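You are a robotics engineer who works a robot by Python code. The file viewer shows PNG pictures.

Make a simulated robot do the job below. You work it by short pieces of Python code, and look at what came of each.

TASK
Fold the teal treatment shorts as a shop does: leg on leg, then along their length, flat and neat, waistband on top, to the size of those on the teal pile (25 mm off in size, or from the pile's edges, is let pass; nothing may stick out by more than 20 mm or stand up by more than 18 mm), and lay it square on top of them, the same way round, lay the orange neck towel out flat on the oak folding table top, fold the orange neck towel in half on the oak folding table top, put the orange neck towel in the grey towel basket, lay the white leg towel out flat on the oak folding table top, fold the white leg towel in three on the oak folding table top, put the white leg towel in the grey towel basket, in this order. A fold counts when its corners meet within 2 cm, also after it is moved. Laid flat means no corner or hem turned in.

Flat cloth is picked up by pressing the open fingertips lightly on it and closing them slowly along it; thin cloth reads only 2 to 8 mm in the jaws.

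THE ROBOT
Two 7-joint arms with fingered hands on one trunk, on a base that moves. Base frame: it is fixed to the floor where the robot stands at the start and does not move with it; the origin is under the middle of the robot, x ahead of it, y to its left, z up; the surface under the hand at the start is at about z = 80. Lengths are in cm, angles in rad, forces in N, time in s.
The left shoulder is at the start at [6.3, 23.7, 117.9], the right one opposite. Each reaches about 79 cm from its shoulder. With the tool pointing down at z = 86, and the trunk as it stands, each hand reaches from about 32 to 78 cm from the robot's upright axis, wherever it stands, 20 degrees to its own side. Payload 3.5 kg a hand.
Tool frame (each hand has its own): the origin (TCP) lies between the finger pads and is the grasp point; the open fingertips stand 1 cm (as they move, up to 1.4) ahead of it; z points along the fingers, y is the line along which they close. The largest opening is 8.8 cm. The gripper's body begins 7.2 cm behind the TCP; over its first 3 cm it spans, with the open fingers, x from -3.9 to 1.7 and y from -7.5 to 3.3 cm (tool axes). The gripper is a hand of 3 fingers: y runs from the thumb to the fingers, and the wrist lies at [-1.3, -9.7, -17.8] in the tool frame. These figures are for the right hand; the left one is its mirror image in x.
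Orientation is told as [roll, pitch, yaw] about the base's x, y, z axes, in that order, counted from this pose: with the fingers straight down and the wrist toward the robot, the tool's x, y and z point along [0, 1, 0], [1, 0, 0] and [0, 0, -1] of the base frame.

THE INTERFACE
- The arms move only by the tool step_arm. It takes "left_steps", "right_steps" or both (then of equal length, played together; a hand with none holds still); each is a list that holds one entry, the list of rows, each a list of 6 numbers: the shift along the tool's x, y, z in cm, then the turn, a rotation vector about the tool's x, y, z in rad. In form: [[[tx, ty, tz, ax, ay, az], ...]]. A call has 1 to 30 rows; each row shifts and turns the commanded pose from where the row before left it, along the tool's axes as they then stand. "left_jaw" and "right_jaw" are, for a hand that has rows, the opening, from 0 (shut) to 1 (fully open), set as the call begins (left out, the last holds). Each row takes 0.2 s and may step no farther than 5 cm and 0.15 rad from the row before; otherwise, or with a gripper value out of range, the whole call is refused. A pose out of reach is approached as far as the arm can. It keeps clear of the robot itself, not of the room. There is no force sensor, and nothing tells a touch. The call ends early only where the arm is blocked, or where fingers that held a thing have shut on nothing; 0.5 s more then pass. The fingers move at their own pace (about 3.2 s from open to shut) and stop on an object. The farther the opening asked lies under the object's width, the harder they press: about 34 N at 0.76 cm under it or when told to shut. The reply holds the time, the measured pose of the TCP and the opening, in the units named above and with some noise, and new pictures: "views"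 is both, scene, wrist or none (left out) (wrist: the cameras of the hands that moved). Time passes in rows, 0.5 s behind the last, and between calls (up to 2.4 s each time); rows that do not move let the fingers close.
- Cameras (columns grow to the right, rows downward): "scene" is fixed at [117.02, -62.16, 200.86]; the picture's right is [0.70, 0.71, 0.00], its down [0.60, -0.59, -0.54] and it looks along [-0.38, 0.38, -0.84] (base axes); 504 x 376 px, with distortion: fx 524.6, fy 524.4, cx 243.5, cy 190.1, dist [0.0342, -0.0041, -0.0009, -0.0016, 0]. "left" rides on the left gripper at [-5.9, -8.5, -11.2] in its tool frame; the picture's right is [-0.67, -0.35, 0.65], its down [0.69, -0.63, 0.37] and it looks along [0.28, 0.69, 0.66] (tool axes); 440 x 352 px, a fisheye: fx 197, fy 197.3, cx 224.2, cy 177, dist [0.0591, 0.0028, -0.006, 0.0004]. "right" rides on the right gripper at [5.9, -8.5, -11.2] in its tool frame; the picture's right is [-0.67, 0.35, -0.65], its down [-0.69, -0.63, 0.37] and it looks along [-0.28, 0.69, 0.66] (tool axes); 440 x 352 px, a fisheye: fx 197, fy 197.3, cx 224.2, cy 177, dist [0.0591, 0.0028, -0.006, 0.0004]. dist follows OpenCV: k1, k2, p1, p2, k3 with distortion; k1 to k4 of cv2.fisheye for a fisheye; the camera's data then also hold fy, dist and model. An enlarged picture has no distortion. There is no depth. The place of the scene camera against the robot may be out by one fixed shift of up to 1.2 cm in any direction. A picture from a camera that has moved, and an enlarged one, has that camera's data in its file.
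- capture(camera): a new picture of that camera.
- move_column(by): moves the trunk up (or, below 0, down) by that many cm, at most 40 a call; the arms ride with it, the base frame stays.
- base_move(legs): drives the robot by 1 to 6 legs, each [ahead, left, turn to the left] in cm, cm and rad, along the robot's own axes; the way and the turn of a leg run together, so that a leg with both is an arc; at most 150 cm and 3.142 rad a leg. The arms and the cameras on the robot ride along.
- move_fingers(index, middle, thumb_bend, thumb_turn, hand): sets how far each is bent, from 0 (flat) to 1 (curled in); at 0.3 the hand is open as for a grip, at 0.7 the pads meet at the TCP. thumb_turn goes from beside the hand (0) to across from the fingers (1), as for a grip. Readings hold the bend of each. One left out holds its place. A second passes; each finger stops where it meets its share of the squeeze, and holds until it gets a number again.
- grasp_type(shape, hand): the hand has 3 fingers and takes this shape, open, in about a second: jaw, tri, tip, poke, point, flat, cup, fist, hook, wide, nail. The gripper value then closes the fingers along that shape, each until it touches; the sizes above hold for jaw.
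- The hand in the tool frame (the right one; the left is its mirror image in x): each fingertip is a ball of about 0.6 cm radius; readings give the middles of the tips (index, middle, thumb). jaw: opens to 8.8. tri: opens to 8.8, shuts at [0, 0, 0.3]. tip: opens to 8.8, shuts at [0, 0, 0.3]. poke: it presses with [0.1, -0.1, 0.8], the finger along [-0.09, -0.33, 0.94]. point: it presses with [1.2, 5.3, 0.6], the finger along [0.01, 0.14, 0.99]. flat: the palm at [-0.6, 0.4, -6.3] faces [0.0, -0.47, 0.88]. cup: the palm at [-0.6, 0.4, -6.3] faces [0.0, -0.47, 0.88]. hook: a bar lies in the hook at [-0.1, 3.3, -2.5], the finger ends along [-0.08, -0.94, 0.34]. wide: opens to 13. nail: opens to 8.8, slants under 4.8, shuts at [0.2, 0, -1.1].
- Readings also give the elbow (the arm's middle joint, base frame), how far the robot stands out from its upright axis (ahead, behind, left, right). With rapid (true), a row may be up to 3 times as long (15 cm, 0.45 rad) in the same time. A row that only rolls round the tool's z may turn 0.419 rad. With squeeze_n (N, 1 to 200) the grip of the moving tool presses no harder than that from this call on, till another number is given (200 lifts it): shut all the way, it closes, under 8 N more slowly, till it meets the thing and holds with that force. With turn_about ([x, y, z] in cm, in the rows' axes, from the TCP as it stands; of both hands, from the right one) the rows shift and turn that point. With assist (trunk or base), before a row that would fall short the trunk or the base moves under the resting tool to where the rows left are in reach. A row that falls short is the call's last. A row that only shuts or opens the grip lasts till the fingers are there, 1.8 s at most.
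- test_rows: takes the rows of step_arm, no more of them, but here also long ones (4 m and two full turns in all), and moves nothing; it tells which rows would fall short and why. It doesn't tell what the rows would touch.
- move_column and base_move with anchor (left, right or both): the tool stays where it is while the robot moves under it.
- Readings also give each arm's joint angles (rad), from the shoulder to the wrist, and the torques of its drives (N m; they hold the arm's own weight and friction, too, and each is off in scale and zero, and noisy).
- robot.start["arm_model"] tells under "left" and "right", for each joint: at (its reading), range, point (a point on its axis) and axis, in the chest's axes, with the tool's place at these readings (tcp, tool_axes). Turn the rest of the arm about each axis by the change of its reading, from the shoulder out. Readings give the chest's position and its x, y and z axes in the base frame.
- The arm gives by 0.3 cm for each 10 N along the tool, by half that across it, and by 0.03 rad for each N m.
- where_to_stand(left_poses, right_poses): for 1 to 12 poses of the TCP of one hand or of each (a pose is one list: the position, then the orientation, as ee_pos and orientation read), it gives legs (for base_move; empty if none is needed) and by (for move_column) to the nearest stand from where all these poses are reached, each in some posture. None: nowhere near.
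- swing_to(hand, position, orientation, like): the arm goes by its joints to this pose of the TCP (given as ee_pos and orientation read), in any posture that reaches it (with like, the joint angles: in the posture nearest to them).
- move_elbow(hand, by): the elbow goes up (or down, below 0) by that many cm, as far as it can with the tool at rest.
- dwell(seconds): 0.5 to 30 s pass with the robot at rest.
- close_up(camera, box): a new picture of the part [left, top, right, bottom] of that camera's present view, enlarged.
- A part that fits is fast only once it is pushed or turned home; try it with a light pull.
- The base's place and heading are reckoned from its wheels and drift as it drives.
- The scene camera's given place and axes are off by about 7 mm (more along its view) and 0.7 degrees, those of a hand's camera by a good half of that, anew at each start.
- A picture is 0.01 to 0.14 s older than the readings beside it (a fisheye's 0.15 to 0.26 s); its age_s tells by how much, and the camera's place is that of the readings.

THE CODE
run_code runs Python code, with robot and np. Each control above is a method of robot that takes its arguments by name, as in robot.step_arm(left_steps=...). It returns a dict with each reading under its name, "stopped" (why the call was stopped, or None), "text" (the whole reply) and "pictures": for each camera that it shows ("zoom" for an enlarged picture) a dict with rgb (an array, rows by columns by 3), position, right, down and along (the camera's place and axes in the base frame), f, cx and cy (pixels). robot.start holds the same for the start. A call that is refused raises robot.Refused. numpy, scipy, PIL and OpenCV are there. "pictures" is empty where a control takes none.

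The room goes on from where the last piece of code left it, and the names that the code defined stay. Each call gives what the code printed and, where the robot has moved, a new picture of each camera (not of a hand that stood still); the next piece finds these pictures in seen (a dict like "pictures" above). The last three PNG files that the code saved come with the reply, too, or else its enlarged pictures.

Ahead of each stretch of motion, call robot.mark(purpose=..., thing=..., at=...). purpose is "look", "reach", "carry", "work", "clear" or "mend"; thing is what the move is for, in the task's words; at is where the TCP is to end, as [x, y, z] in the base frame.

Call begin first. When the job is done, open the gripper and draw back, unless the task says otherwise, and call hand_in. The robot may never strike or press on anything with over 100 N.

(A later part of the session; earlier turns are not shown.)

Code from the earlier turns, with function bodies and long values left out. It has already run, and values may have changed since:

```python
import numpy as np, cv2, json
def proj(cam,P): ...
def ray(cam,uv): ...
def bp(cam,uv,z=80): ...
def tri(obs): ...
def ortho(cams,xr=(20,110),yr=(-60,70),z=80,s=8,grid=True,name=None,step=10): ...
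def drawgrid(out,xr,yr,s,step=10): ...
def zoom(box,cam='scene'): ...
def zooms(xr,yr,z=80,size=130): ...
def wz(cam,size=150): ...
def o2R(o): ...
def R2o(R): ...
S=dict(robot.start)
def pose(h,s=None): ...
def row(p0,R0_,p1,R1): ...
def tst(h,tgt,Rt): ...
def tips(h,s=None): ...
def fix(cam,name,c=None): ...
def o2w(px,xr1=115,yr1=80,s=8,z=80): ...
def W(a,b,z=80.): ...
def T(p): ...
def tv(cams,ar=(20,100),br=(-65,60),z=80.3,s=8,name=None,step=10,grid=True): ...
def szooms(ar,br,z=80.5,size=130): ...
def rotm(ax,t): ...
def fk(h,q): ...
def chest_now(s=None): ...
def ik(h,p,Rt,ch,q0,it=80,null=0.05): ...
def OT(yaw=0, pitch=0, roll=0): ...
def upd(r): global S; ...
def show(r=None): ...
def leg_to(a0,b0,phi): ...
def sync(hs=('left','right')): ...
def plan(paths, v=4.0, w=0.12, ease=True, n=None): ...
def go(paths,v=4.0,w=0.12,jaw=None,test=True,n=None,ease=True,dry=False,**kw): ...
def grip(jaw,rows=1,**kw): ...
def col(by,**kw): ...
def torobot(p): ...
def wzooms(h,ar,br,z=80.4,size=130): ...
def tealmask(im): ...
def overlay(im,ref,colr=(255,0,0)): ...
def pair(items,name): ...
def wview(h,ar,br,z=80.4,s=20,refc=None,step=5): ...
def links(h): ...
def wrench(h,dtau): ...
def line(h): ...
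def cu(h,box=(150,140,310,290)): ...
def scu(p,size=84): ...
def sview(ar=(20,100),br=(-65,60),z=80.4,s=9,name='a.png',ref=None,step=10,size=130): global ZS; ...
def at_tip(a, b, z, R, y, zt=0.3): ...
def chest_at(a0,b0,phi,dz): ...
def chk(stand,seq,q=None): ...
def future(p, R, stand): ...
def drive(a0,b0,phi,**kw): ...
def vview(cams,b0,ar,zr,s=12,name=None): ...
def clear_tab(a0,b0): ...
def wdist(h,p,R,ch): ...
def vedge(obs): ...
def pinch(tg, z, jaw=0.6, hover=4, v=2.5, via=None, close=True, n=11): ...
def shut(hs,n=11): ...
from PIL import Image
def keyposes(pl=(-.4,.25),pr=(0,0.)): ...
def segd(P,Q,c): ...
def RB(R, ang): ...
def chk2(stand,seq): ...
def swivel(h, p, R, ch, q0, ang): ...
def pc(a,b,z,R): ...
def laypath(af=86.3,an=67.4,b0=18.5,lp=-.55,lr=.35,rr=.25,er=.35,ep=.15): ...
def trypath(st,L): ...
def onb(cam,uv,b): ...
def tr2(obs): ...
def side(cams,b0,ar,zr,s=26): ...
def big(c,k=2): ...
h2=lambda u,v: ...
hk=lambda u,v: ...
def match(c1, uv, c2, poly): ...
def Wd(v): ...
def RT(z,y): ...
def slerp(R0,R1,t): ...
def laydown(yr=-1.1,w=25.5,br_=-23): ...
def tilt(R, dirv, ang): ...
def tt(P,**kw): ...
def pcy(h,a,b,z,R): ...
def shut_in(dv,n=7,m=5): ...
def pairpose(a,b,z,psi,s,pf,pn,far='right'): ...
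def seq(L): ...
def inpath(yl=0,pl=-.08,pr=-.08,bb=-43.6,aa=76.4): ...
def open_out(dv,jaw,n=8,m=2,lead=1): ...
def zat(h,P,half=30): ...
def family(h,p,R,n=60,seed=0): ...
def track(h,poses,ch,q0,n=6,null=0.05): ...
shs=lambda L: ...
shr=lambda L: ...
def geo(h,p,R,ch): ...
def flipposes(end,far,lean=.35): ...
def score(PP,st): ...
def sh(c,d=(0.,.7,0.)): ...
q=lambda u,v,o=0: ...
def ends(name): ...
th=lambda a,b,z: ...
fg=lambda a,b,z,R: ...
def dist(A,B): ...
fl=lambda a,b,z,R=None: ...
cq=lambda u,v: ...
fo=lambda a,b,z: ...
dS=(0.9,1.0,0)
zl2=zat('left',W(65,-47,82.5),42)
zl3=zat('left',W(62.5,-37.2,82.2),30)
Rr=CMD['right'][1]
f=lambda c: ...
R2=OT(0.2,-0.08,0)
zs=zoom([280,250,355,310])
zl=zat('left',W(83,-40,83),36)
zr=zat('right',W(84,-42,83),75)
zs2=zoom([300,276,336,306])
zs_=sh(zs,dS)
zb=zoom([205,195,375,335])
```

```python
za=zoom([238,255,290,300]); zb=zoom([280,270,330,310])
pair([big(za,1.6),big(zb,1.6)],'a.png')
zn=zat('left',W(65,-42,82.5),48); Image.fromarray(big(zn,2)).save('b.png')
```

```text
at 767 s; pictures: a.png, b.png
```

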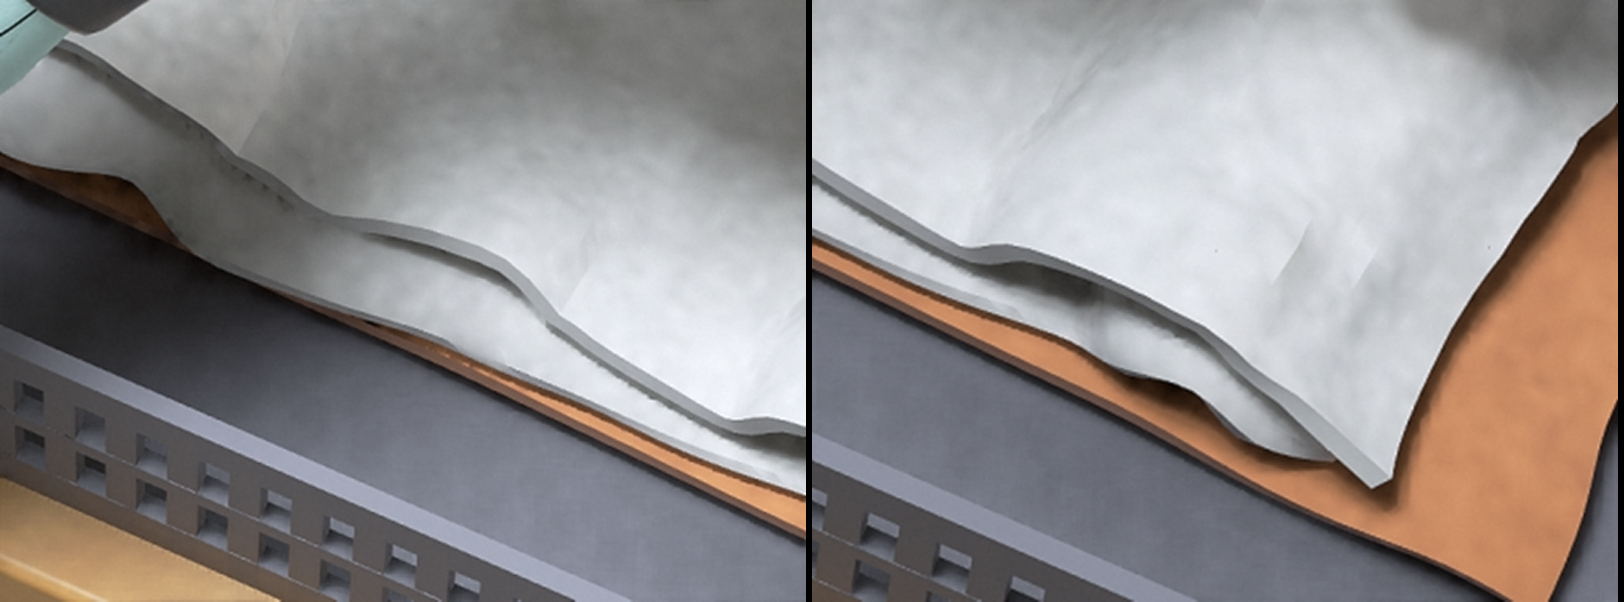

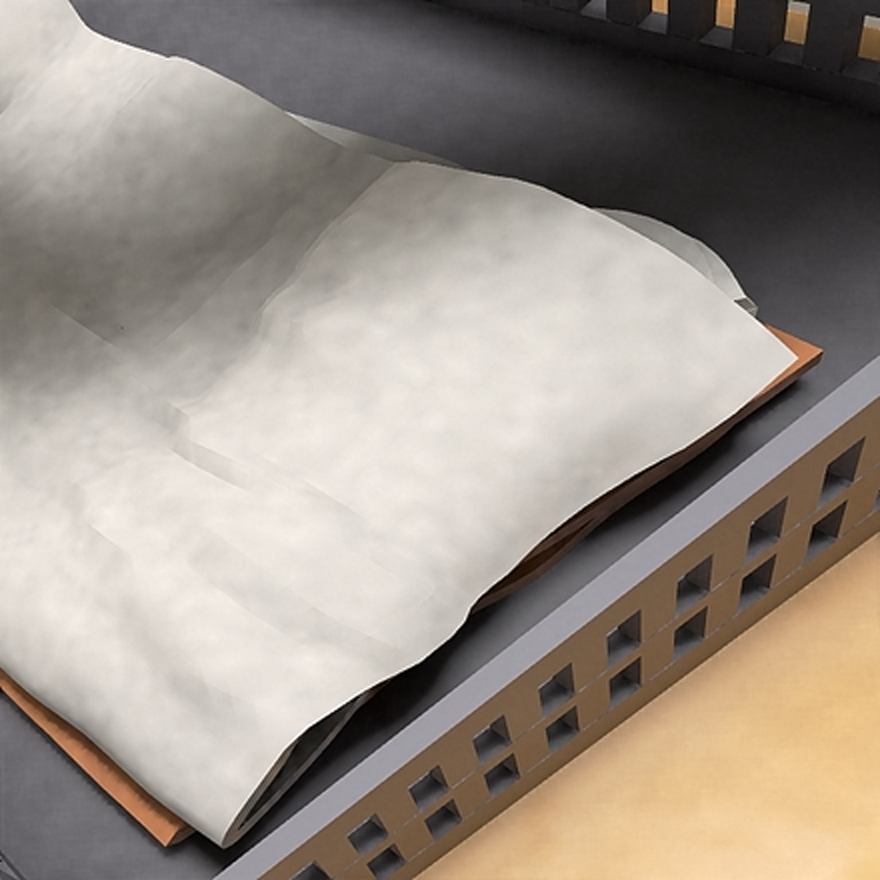

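```python
u0=proj(robot.capture(camera='left')['pictures']['left'],bp(zn,(300/2,765/2),82.3)); print(u0)
zz=[zoom([u0[0]-14,u0[1]-14,u0[0]+14,u0[1]+14],'left') for i in range(4)]
im=np.mean([big(z_,2).astype(float) for z_ in zz],0)
Image.fromarray(np.clip(255*(im/140)**0.7,0,255).astype('uint8')).save('a.png')
```

```text
[343.64216024 200.39243265]
at 767 s; pictures: a.png
```

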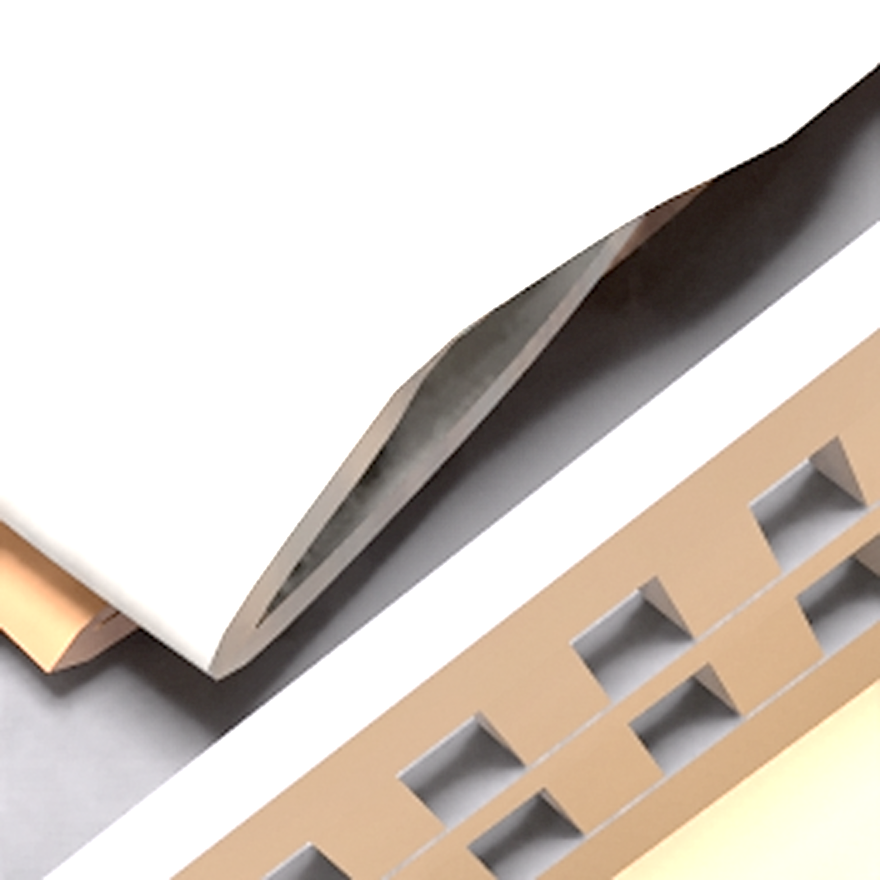

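```python
h2=lambda u,v:(u/2,v/2)
for nm,a_,b_ in [('apex',(425,873),(215,678)),('k1',(485,745),(397,392)),('k2',(550,693),(455,340)),('k3',(830,548),(785,143))]:
    print(nm,tr2([(zl3,h2(*a_)),(zz[0],h2(*b_))]))
print('top corner',tr2([(zl2,q(433,374)),(zn,h2(797,357))]))
print('fold corner',tr2([(zl2,q(403,270)),(zn,h2(757,305))]))
print('orange',tr2([(zl2,q(502,325)),(zn,h2(821,349))]))
print('orange fold', T(bp(zz[0],h2(52,672),81.2)).round(1))
```

```text
apex (array([ 61. , -34.9,  83.2]), (array([0.14, 0.14]),))
k1 (array([ 61.1, -36.9,  84.8]), (array([0.09, 0.09]),))
k2 (array([ 61.2, -37.3,  84.5]), (array([0.08, 0.08]),))
k3 (array([ 61.1, -39.4,  84.1]), (array([0.06, 0.06]),))
top corner (array([ 61.5, -46.7,  83.4]), (array([0.01, 0.01]),))
fold corner (array([ 62.7, -47.3,  83.2]), (array([0., 0.]),))
orange (array([ 61.9, -47.6,  81.9]), (array([0.01, 0.01]),))
orange fold [ 62.1 -34.1  81.2]
at 767 s; pictures: none, as the robot has not moved
```

```python
robot.mark(purpose='mend',thing='white leg towel',at=W(84.0,-45.5,83.4).tolist())
go({'right':[(W(83.2,-45.3,86.3),R2),(W(83.7,-45.5,84.5),R2)]},v=0.6)
print(line('right'))
zs=zoom([280,250,355,310]); zs2=zoom([300,276,336,306])
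pair([big(zs,1.6),big(zs2,1.6)],'a.png')
```

```text
r z 84.56 dz 0.06 a 83.38 b -45.40 tq [16.1, 5.17, 4.54, 1.58, -0.07, 0.13, -0.01] tipz [84.15 84.28 84.12]
at 770 s; pictures: scene, right, a.png
```

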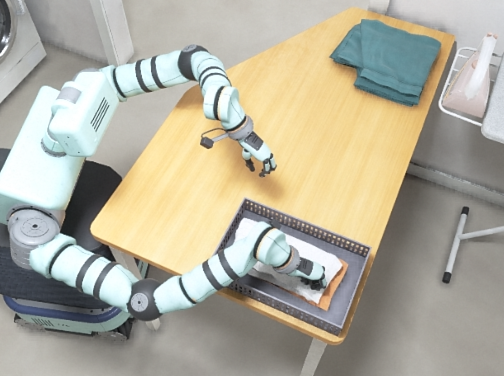

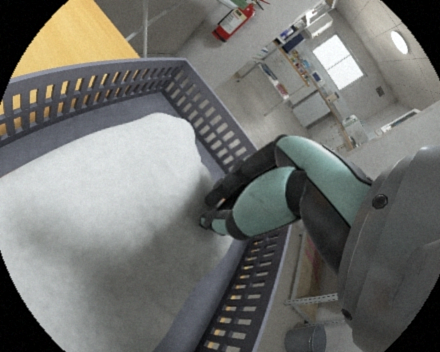

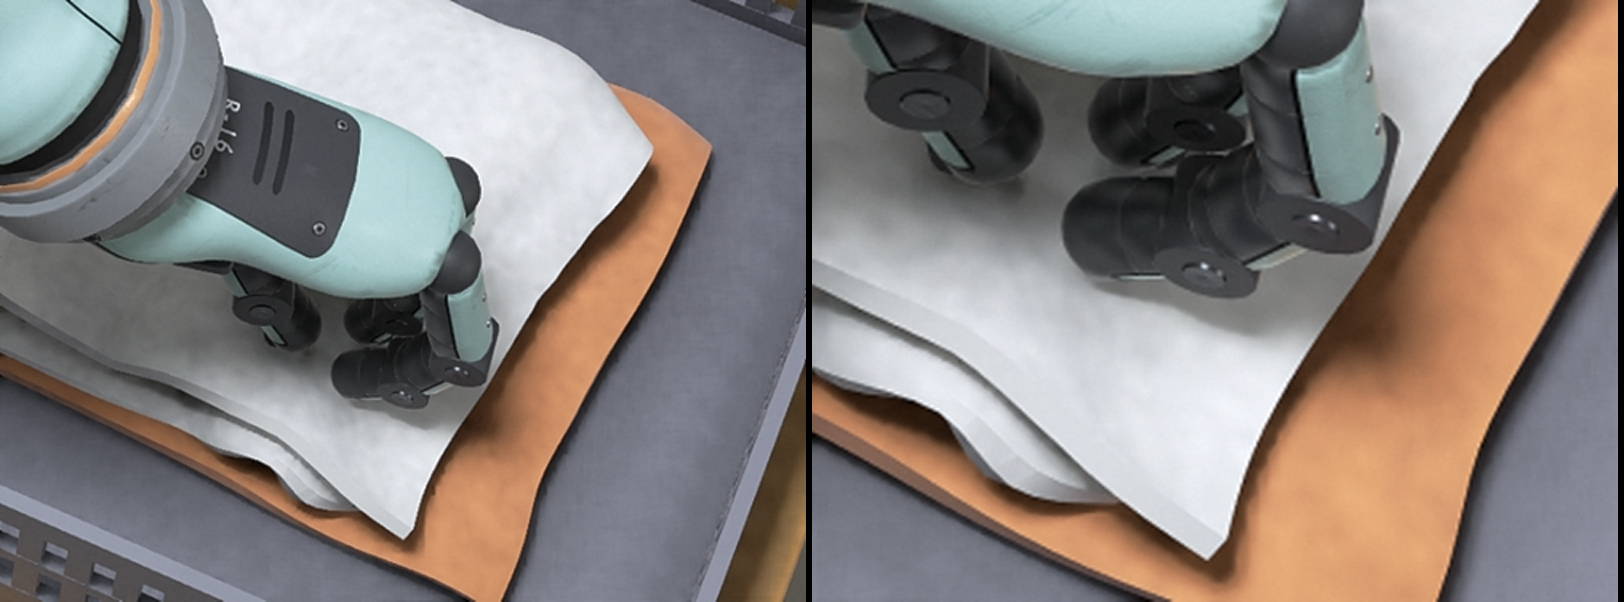

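```python
go({'right':[(W(83.85,-45.5,83.3),R2)]},v=0.3)
print(line('right'))
zs=zoom([280,250,355,310]); zs2=zoom([300,276,336,306])
pair([big(zs,1.6),big(zs2,1.6)],'a.png')
```

```text
r z 83.43 dz 0.13 a 83.55 b -45.38 tq [14.69, 5.99, 4.01, 1.3, -0.1, 0.01, -0.04] tipz [83.32 83.15 83.43]
at 771 s; pictures: scene, right, a.png
```

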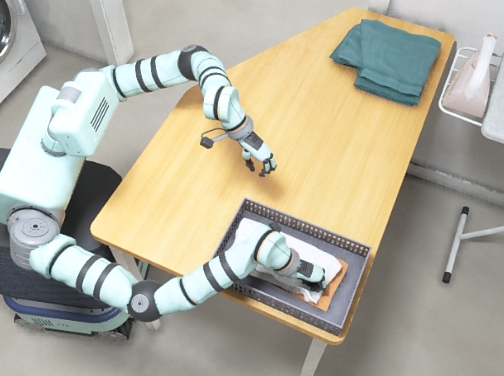

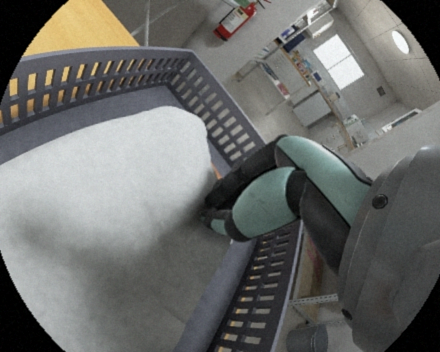

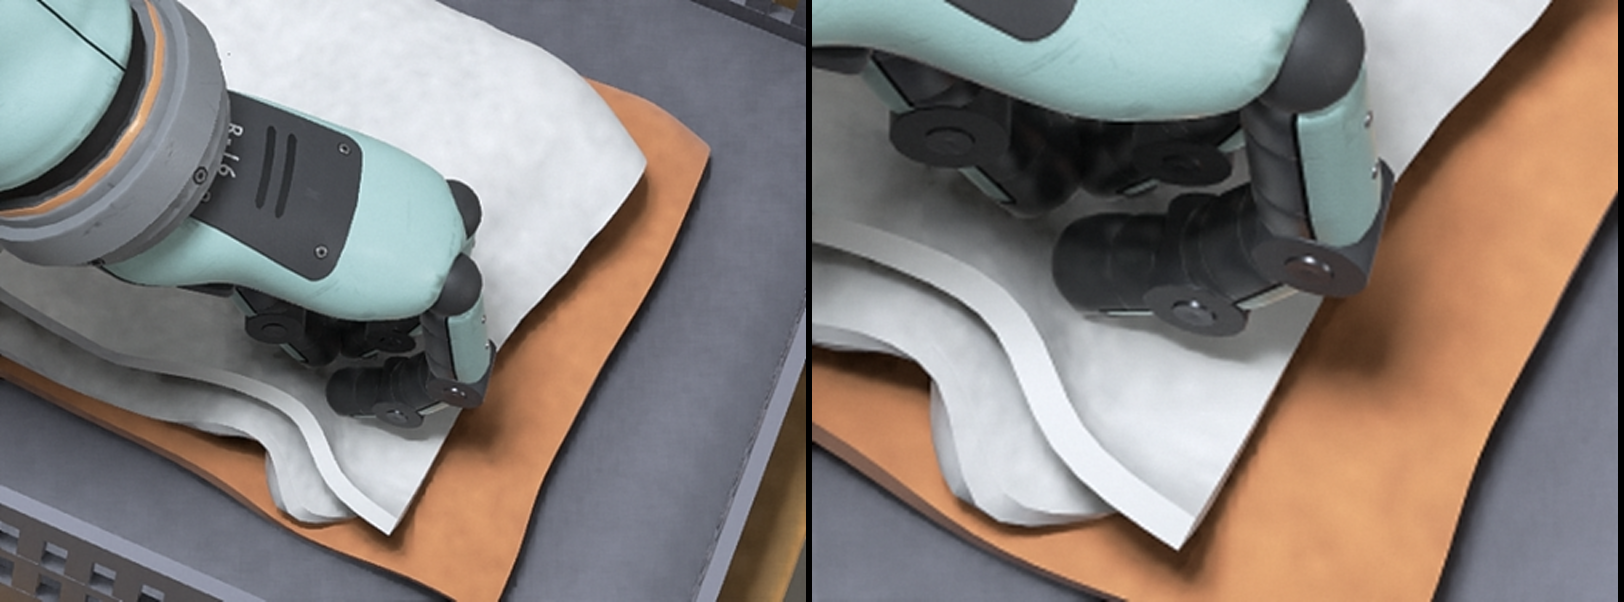

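```python
robot.mark(purpose='mend',thing='white leg towel',at=W(83.6,-41.0,88.5).tolist())
go({'right':[(W(84.0,-45.4,85.6),R2),(W(83.6,-41.0,88.6),R2)]},v=0.9)
print(line('right'))
zs=zoom([280,250,355,310]); zs2=zoom([300,276,336,306]); zr=zat('right',W(84,-42,83),75); zl=zat('left',W(83,-40,83),36)
pair([big(zs,1.6),big(zs2,1.6)],'a.png'); pair([big(zr,1.6),big(zl,1.6)],'b.png')
```

```text
r z 88.60 dz 0.00 a 83.37 b -40.95 tq [17.38, 4.73, 4.02, 2.09, -0.16, 0.17, 0.0] tipz [88.45 88.31 88.17]
at 775 s; pictures: scene, right, a.png, b.png
```

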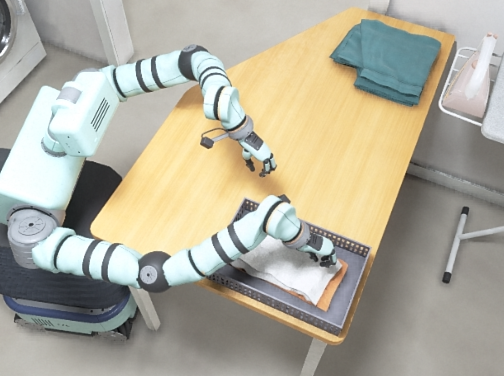

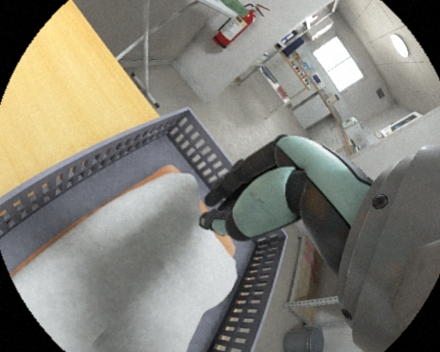

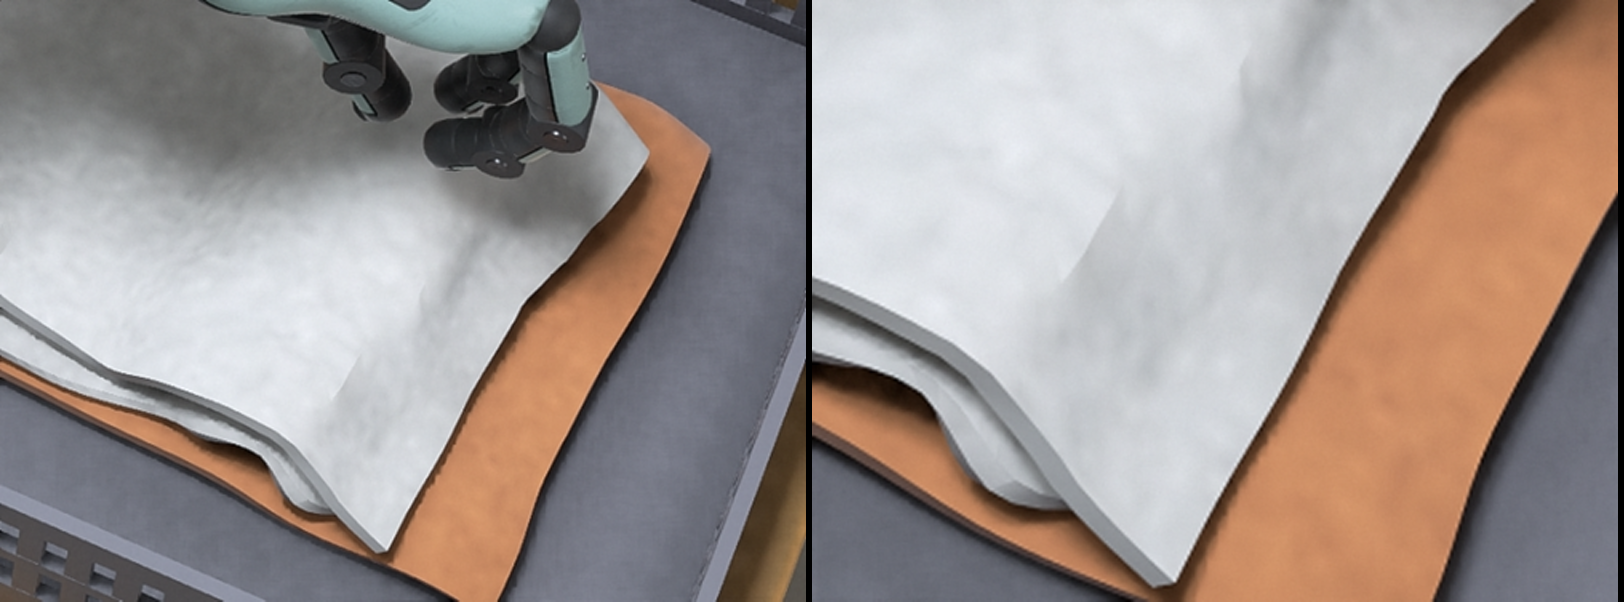

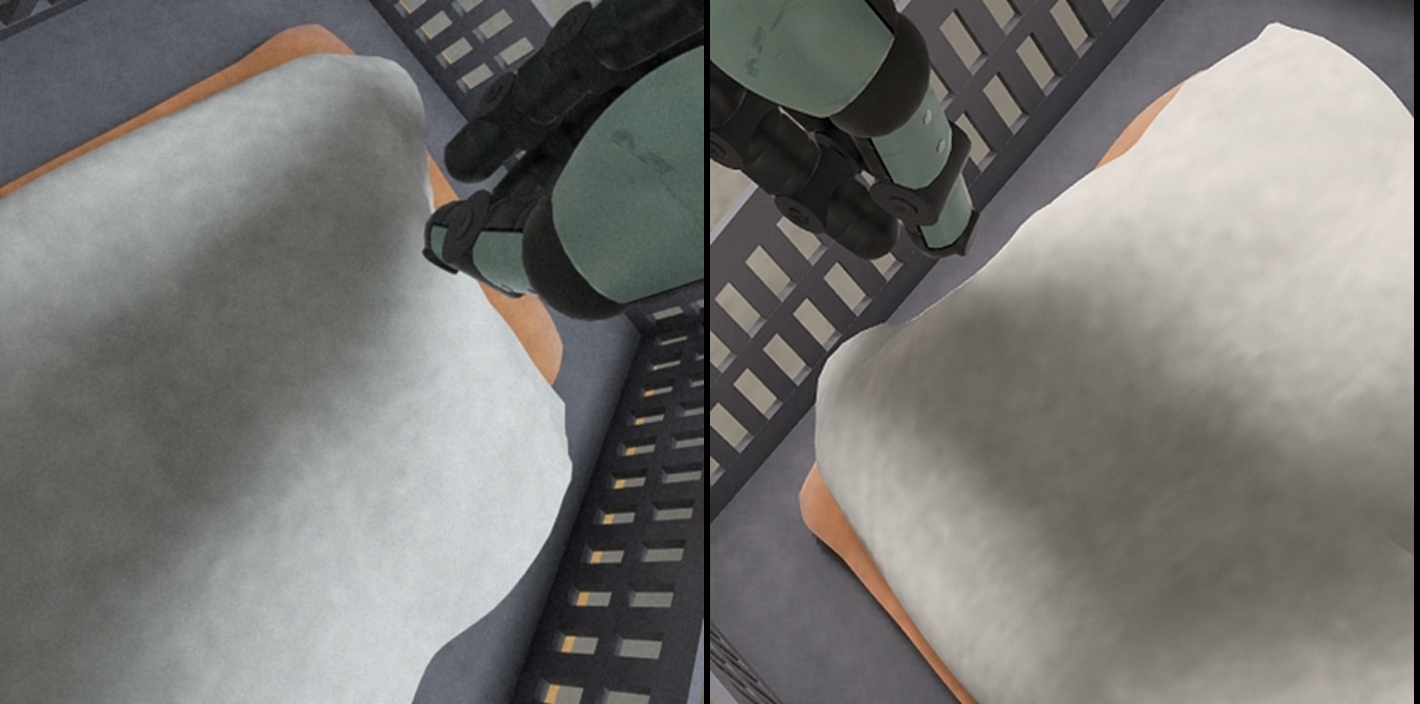

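```python
def bpa(c,uv,a):
    D=ray(c,uv); p=T(c['position']); d=T(c['position']+D)-p; return p+d*(a-p[0])/d[0]
print('rim outer',T(bp(zz[0],h2(500,510),86.8)).round(2),'rim inner',T(bp(zz[0],h2(500,450),86.8)).round(2),'foot',T(bp(zz[0],h2(800,740),80.4)).round(2))
for uv in [(398,777),(476,714),(525,767),(447,832),(470,845),(541,790),(585,835),(571,640),(655,577),(693,640),(618,703),(632,725),(707,665),(740,714),(668,775)]:
    print(uv,bpa(zz[0],h2(*uv),59.45).round(2))
```

```text
rim outer [ 59.54 -36.62  86.8 ] rim inner [ 59.78 -36.85  86.8 ] foot [ 59.27 -37.18  80.4 ]
(398, 777) [ 59.45 -35.26  84.28]
(476, 714) [ 59.45 -35.82  84.39]
(525, 767) [ 59.45 -35.82  82.89]
(447, 832) [ 59.45 -35.22  82.72]
(470, 845) [ 59.45 -35.26  82.18]
(541, 790) [ 59.45 -35.8   82.26]
(585, 835) [ 59.45 -35.82  80.77]
(571, 640) [ 59.45 -36.48  84.47]
(655, 577) [ 59.45 -37.05  84.51]
(693, 640) [ 59.45 -37.03  83.01]
(618, 703) [ 59.45 -36.48  82.85]
(632, 725) [ 59.45 -36.46  82.27]
(707, 665) [ 59.45 -37.02  82.39]
(740, 714) [ 59.45 -37.02  81.02]
(668, 775) [ 59.45 -36.45  80.81]
at 775 s; pictures: none, as the robot has not moved
```

```python
robot.mark(purpose='look',thing='white leg towel',at=W(59.5,-30.6,89.8).tolist())
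R3=OT(0,-0.8,0)
go({'left':[(W(59.5,-30.6,89.8),R3)]},v=2.0,w=0.11)
show()
def avgz(h,P,half,n=3):
    zz=[zat(h,P,half) for i in range(n)]; c=dict(zz[0]); c['rgb']=np.mean([z_['rgb'].astype(float) for z_ in zz],0).astype('uint8'); return c
zA=avgz('left',W(62,-37.5,83),45); zB=avgz('left',W(62,-45,83),45)
g=lambda c,k=1.6,gm=0.6:(255*(np.clip(big(c,k).astype(float),0,255)/255)**gm).astype('uint8')
pair([g(zA),g(zB)],'a.png')
```

```text
left T [ 59.44 -30.56  89.86] rpy [ 0.    -0.796  0.001] w 1.37 q [1.83, 0.93, -1.07, 2.19, 0.72, -1.64, 1.9] elb [30. -3. 92.]
right T [ 83.36 -40.93  88.59] rpy [-0.003 -0.087  0.199] w 0.46 q [1.98, 0.67, -0.7, 0.84, 1.26, -1.69, 1.09] elb [ 53. -62.  95.]
t 777.4 base [ -0.8 -50.7] 18.1 chest [25.1, -41.2, 92.24] pitch 0.476 travel [-3.1, 42.4] stopped None
at 777 s; pictures: scene, left, a.png
```

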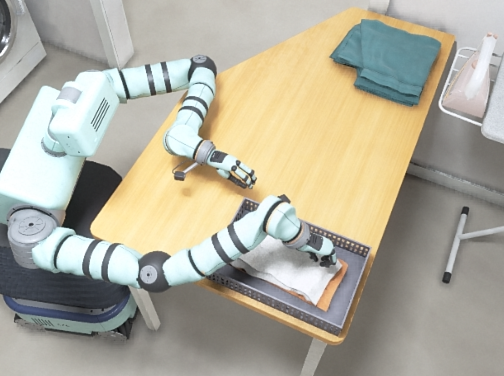

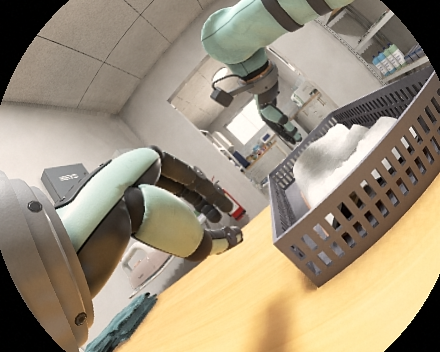

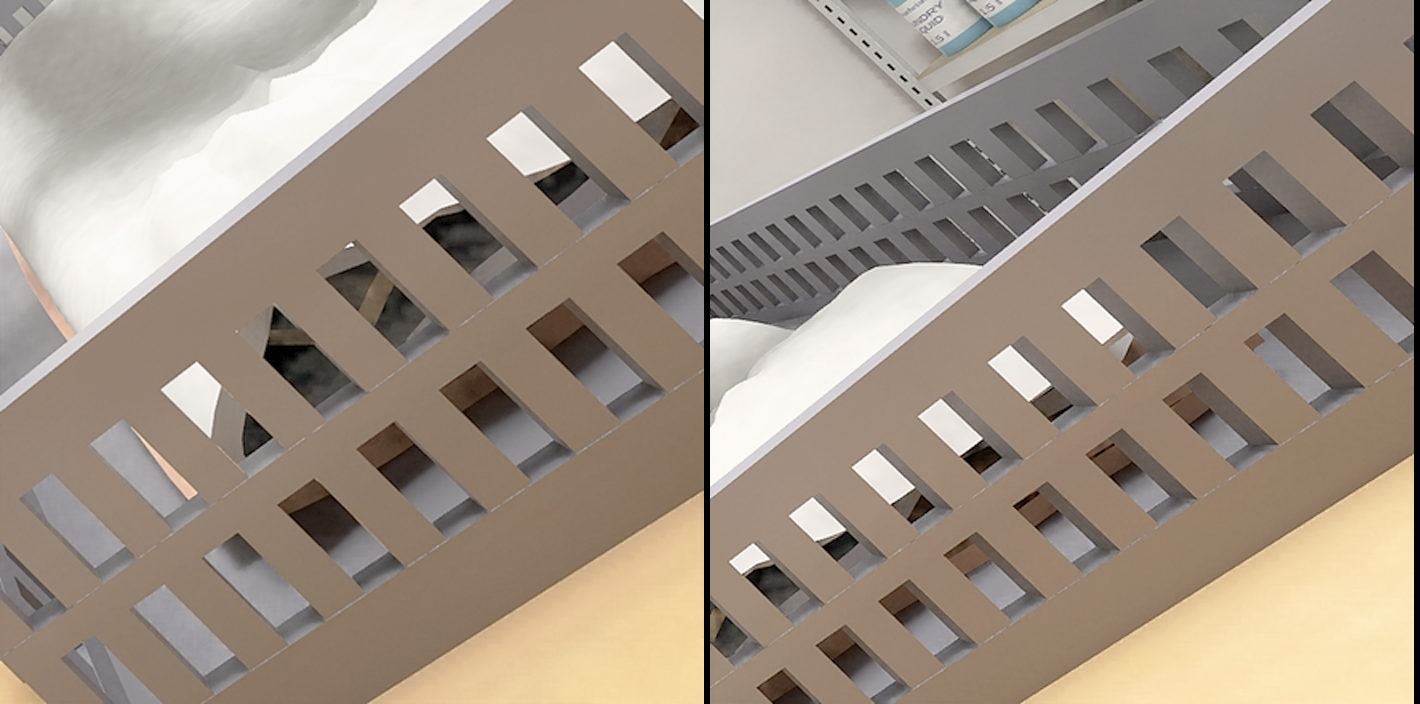

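```python
Pz=bp(zA,q(330,330),83.0)
zC=avgz('left',Pz,19,6)
Image.fromarray(np.clip(255*(big(zC,2.4).astype(float)/150)**0.5,0,255).astype('uint8')).save('a.png')
```

```text
at 777 s; pictures: a.png
```

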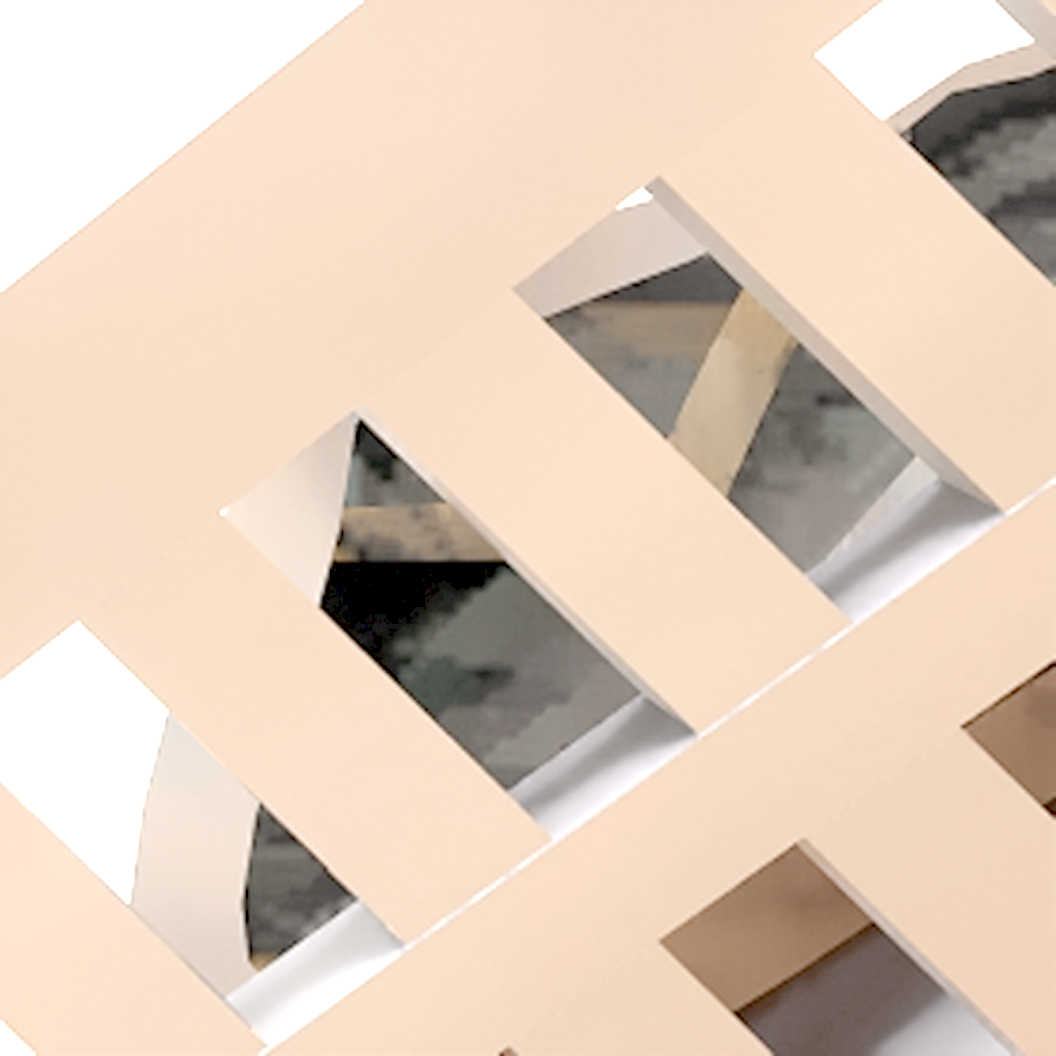

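```python
for nm,uv in [('A',(650,548)),('hem',(340,535)),('edge',(770,310)),('apex',(240,980)),('base',(870,510)),('k',(705,240))]:
    print(nm,[T(bp(zC,hk(*uv),z)).round(1) for z in (82,82.5,83,83.5,84)])
print('apex',tr2([(zl3,h2(425,873)),(zz[0],h2(215,678)),(zC,hk(230,1010))]))
print('k2',tr2([(zl3,h2(550,693)),(zz[0],h2(455,340)),(zC,hk(700,235))]))
print('k1',tr2([(zl3,h2(485,745)),(zz[0],h2(397,392)),(zC,hk(360,380))]))
print('base',match(zC,(870,510),dict(zz[0]),[(u*1.2,v*1.2) for u,v in [(250,655),(400,500),(600,275)]]))
```

```text
A [array([ 62.7, -37.8,  82. ]), array([ 61.8, -37.7,  82.5]), array([ 60.9, -37.7,  83. ]), array([ 60. , -37.6,  83.5]), array([ 59.1, -37.5,  84. ])]
hem [array([ 64.3, -37. ,  82. ]), array([ 63.3, -37. ,  82.5]), array([ 62.3, -37. ,  83. ]), array([ 61.4, -36.9,  83.5]), array([ 60.4, -36.9,  84. ])]
edge [array([ 63.6, -38.9,  82. ]), array([ 62.7, -38.8,  82.5]), array([ 61.8, -38.7,  83. ]), array([ 60.8, -38.6,  83.5]), array([ 59.9, -38.4,  84. ])]
apex [array([ 61.8, -35.4,  82. ]), array([ 61. , -35.4,  82.5]), array([ 60.2, -35.5,  83. ]), array([ 59.3, -35.6,  83.5]), array([ 58.5, -35.6,  84. ])]
base [array([ 62. , -38.4,  82. ]), array([ 61.1, -38.3,  82.5]), array([ 60.3, -38.2,  83. ]), array([ 59.4, -38.1,  83.5]), array([ 58.6, -38. ,  84. ])]
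k [array([ 64.4, -39.1,  82. ]), array([ 63.5, -38.9,  82.5]), array([ 62.5, -38.8,  83. ]), array([ 61.5, -38.7,  83.5]), array([ 60.6, -38.5,  84. ])]
apex (array([ 61. , -35. ,  82.7]), (array([0.41, 0.09, 0.45]),))
k2 (array([ 61.1, -37.7,  84.2]), (array([0.58, 0.4 , 0.95]),))
k1 (array([ 61.1, -37. ,  84.4]), (array([0.39, 0.1 , 0.48]),))
base (np.float64(0.01), array([ 61.7, -38.4,  82.2]), array([720., 330.]))
at 777 s; pictures: none, as the robot has not moved
```

```python
zD=avgz('left',bp(zA,q(500,190),83.0),19,6); zE=avgz('left',bp(zB,q(1010,390,710),83.0),19,6)
f2=lambda c:np.clip(255*(big(c,1.9).astype(float)/150)**0.5,0,255).astype('uint8')
pair([f2(zD),f2(zE)],'a.png')
zF=avgz('left',W(70,-41,85),45,2); Image.fromarray(big(zF,2)).save('b.png')
```

```text
at 777 s; pictures: a.png, b.png
```

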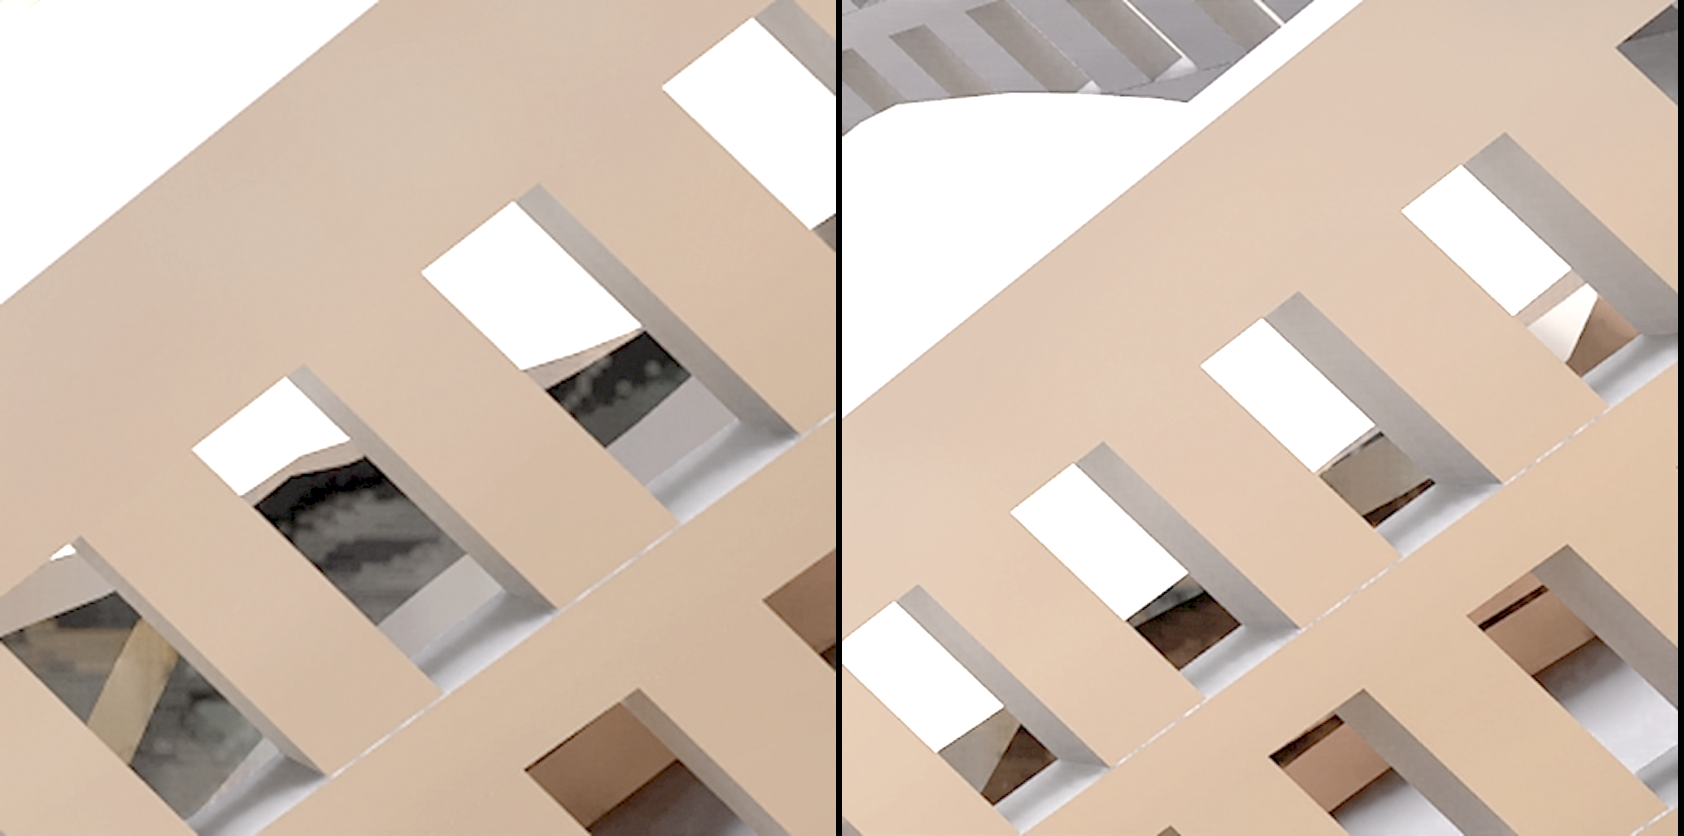

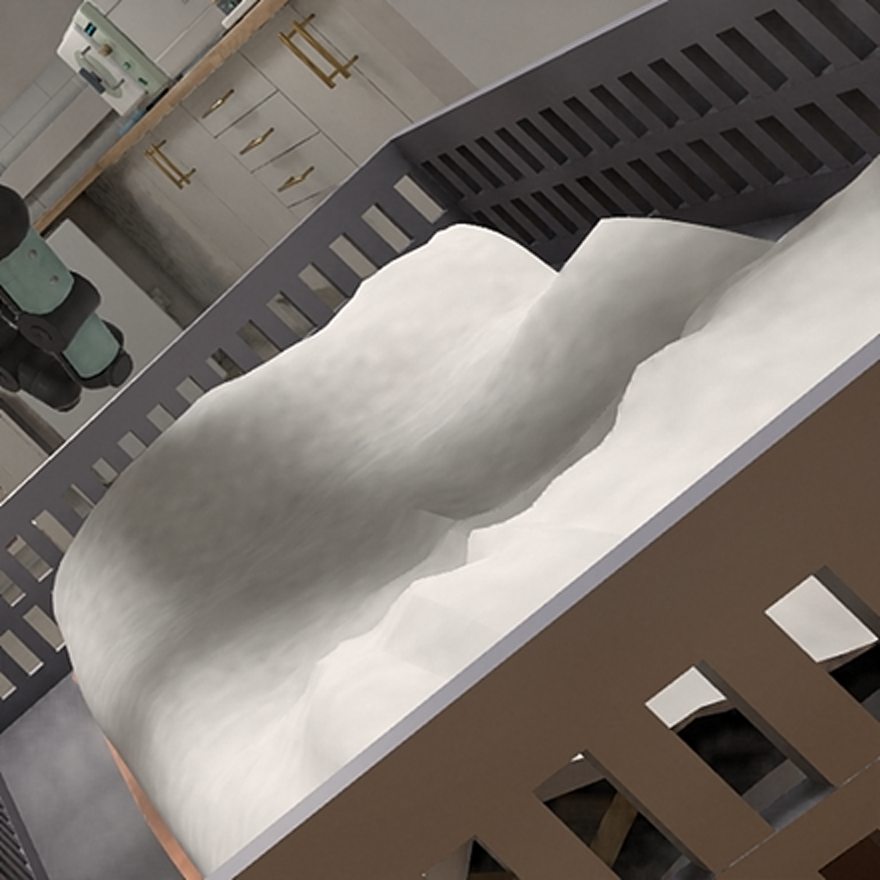

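```python
sync()
Rz=OT(0,0,0)
robot.mark(purpose='mend',thing='white leg towel',at=W(80.5,-44.3,84.1).tolist())
go({'right':[(W(81.9,-44.0,87.2),Rz),(W(81.9,-44.3,84.15),Rz)]},v=0.6,jaw={'right':0.75},n=14)
print(line('right'),S['right_grip_width'],[T(p).round(1) for p in tips('right')])
zs0=zoom([280,250,355,310])
open_out({'right':(-1.35,0,0)},0.45,n=5,m=1,lead=0)
zs=zoom([280,250,355,310])
pair([big(zs0,1.6),big(zs,1.6)],'a.png')
```

```text
r z 84.06 dz -0.09 a 81.86 b -44.35 tq [17.3, 5.9, 4.65, 1.81, -0.18, 0.11, 0.01] tipz [83.73 83.78 83.72] 6.73 [array([ 85.8, -43.8,  83.7]), array([ 85.8, -45.3,  83.8]), array([ 77.9, -44.4,  83.7])]
r z 84.12 dz -0.03 a 80.52 b -44.35 tq [17.37, 4.74, 4.74, 1.57, -0.13, 0.07, 0.01] tipz [83.82 83.82 83.89] 2.58 [array([ 82.2, -43.9,  83.8]), array([ 82.4, -45.3,  83.8]), array([ 78.9, -44.3,  83.9])]
at 782 s; pictures: scene, right, a.png
```

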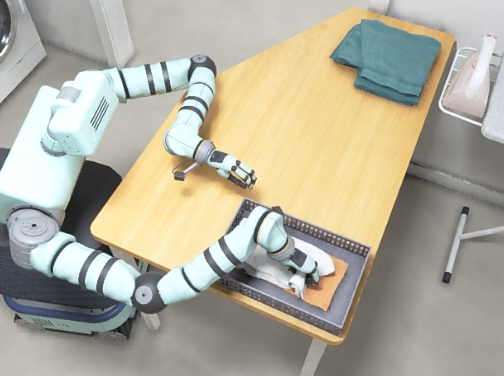

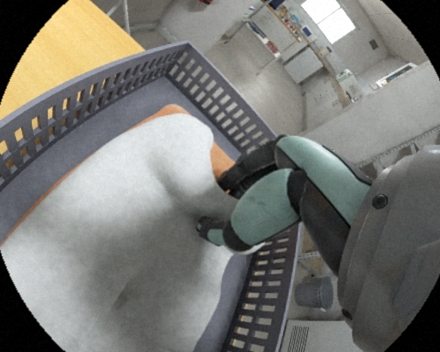

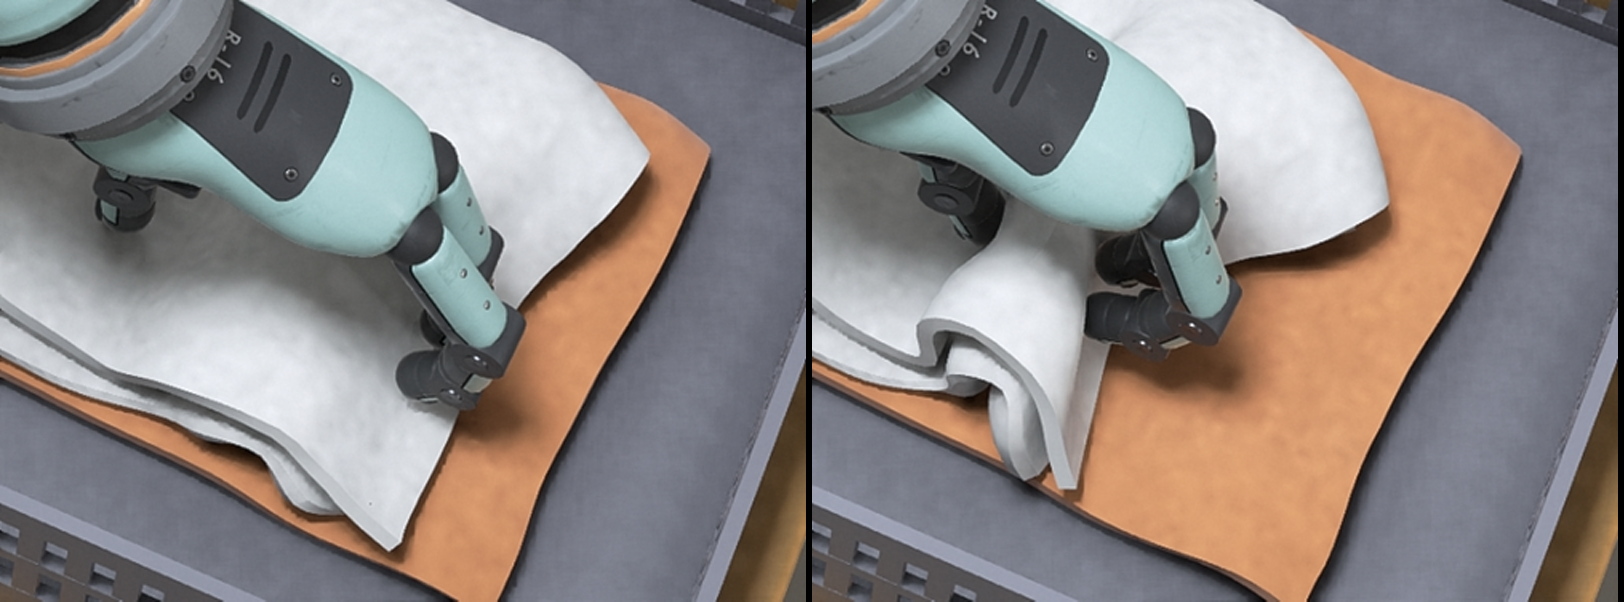

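```python
zs1=zoom([292,270,326,304]); zs2=zoom([310,255,344,282]); zr=zat('right',W(81,-44,83.5),80)
pair([big(zs1,1.6),big(zs2,1.6)],'a.png'); Image.fromarray(big(zr,1.6)).save('b.png'); print(S['text'][:900])
```

```text
t: 782.3
left_ee_pos: [66.23, -9.09, 89.87]
left_orientation: [0.002, -0.796, 0.34]
left_grip_width: 1.37
left_shape: jaw
left_bend: [0.64, 0.63, 0.63, 1.0]
left_fingertips: [[-0.59, 1.17, 0.34], [0.97, 1.27, 0.38], [-0.03, -1.32, 0.27]]
left_joint angles: [1.831, 0.93, -1.077, 2.185, 0.712, -1.632, 1.895]
left_joint torques: [11.95, 2.88, 5.63, 0.42, -0.65, -0.3, 0.15]
left_elbow: [29.3, 7.5, 91.9]
right_ee_pos: [90.68, -15.09, 84.12]
right_orientation: [0.003, 0.0, 0.34]
right_grip_width: 2.58
right_shape: jaw
right_bend: [0.6, 0.58, 0.59, 1.0]
right_fingertips: [[0.48, 1.72, 0.3], [-0.96, 1.88, 0.3], [0.08, -1.6, 0.23]]
right_joint angles: [1.845, 0.757, -0.717, 1.093, 1.354, -1.923, 1.475]
right_joint torques: [17.37, 4.74, 4.74, 1.57, -0.13, 0.07, 0.01]
right_elbow: [71.9, -44.8, 91.5]
right joints allow a turn about the tool's z of: [0.698, -1.222]
trunk travel left (down, up): [-3
at 783 s; pictures: a.png, b.png
```

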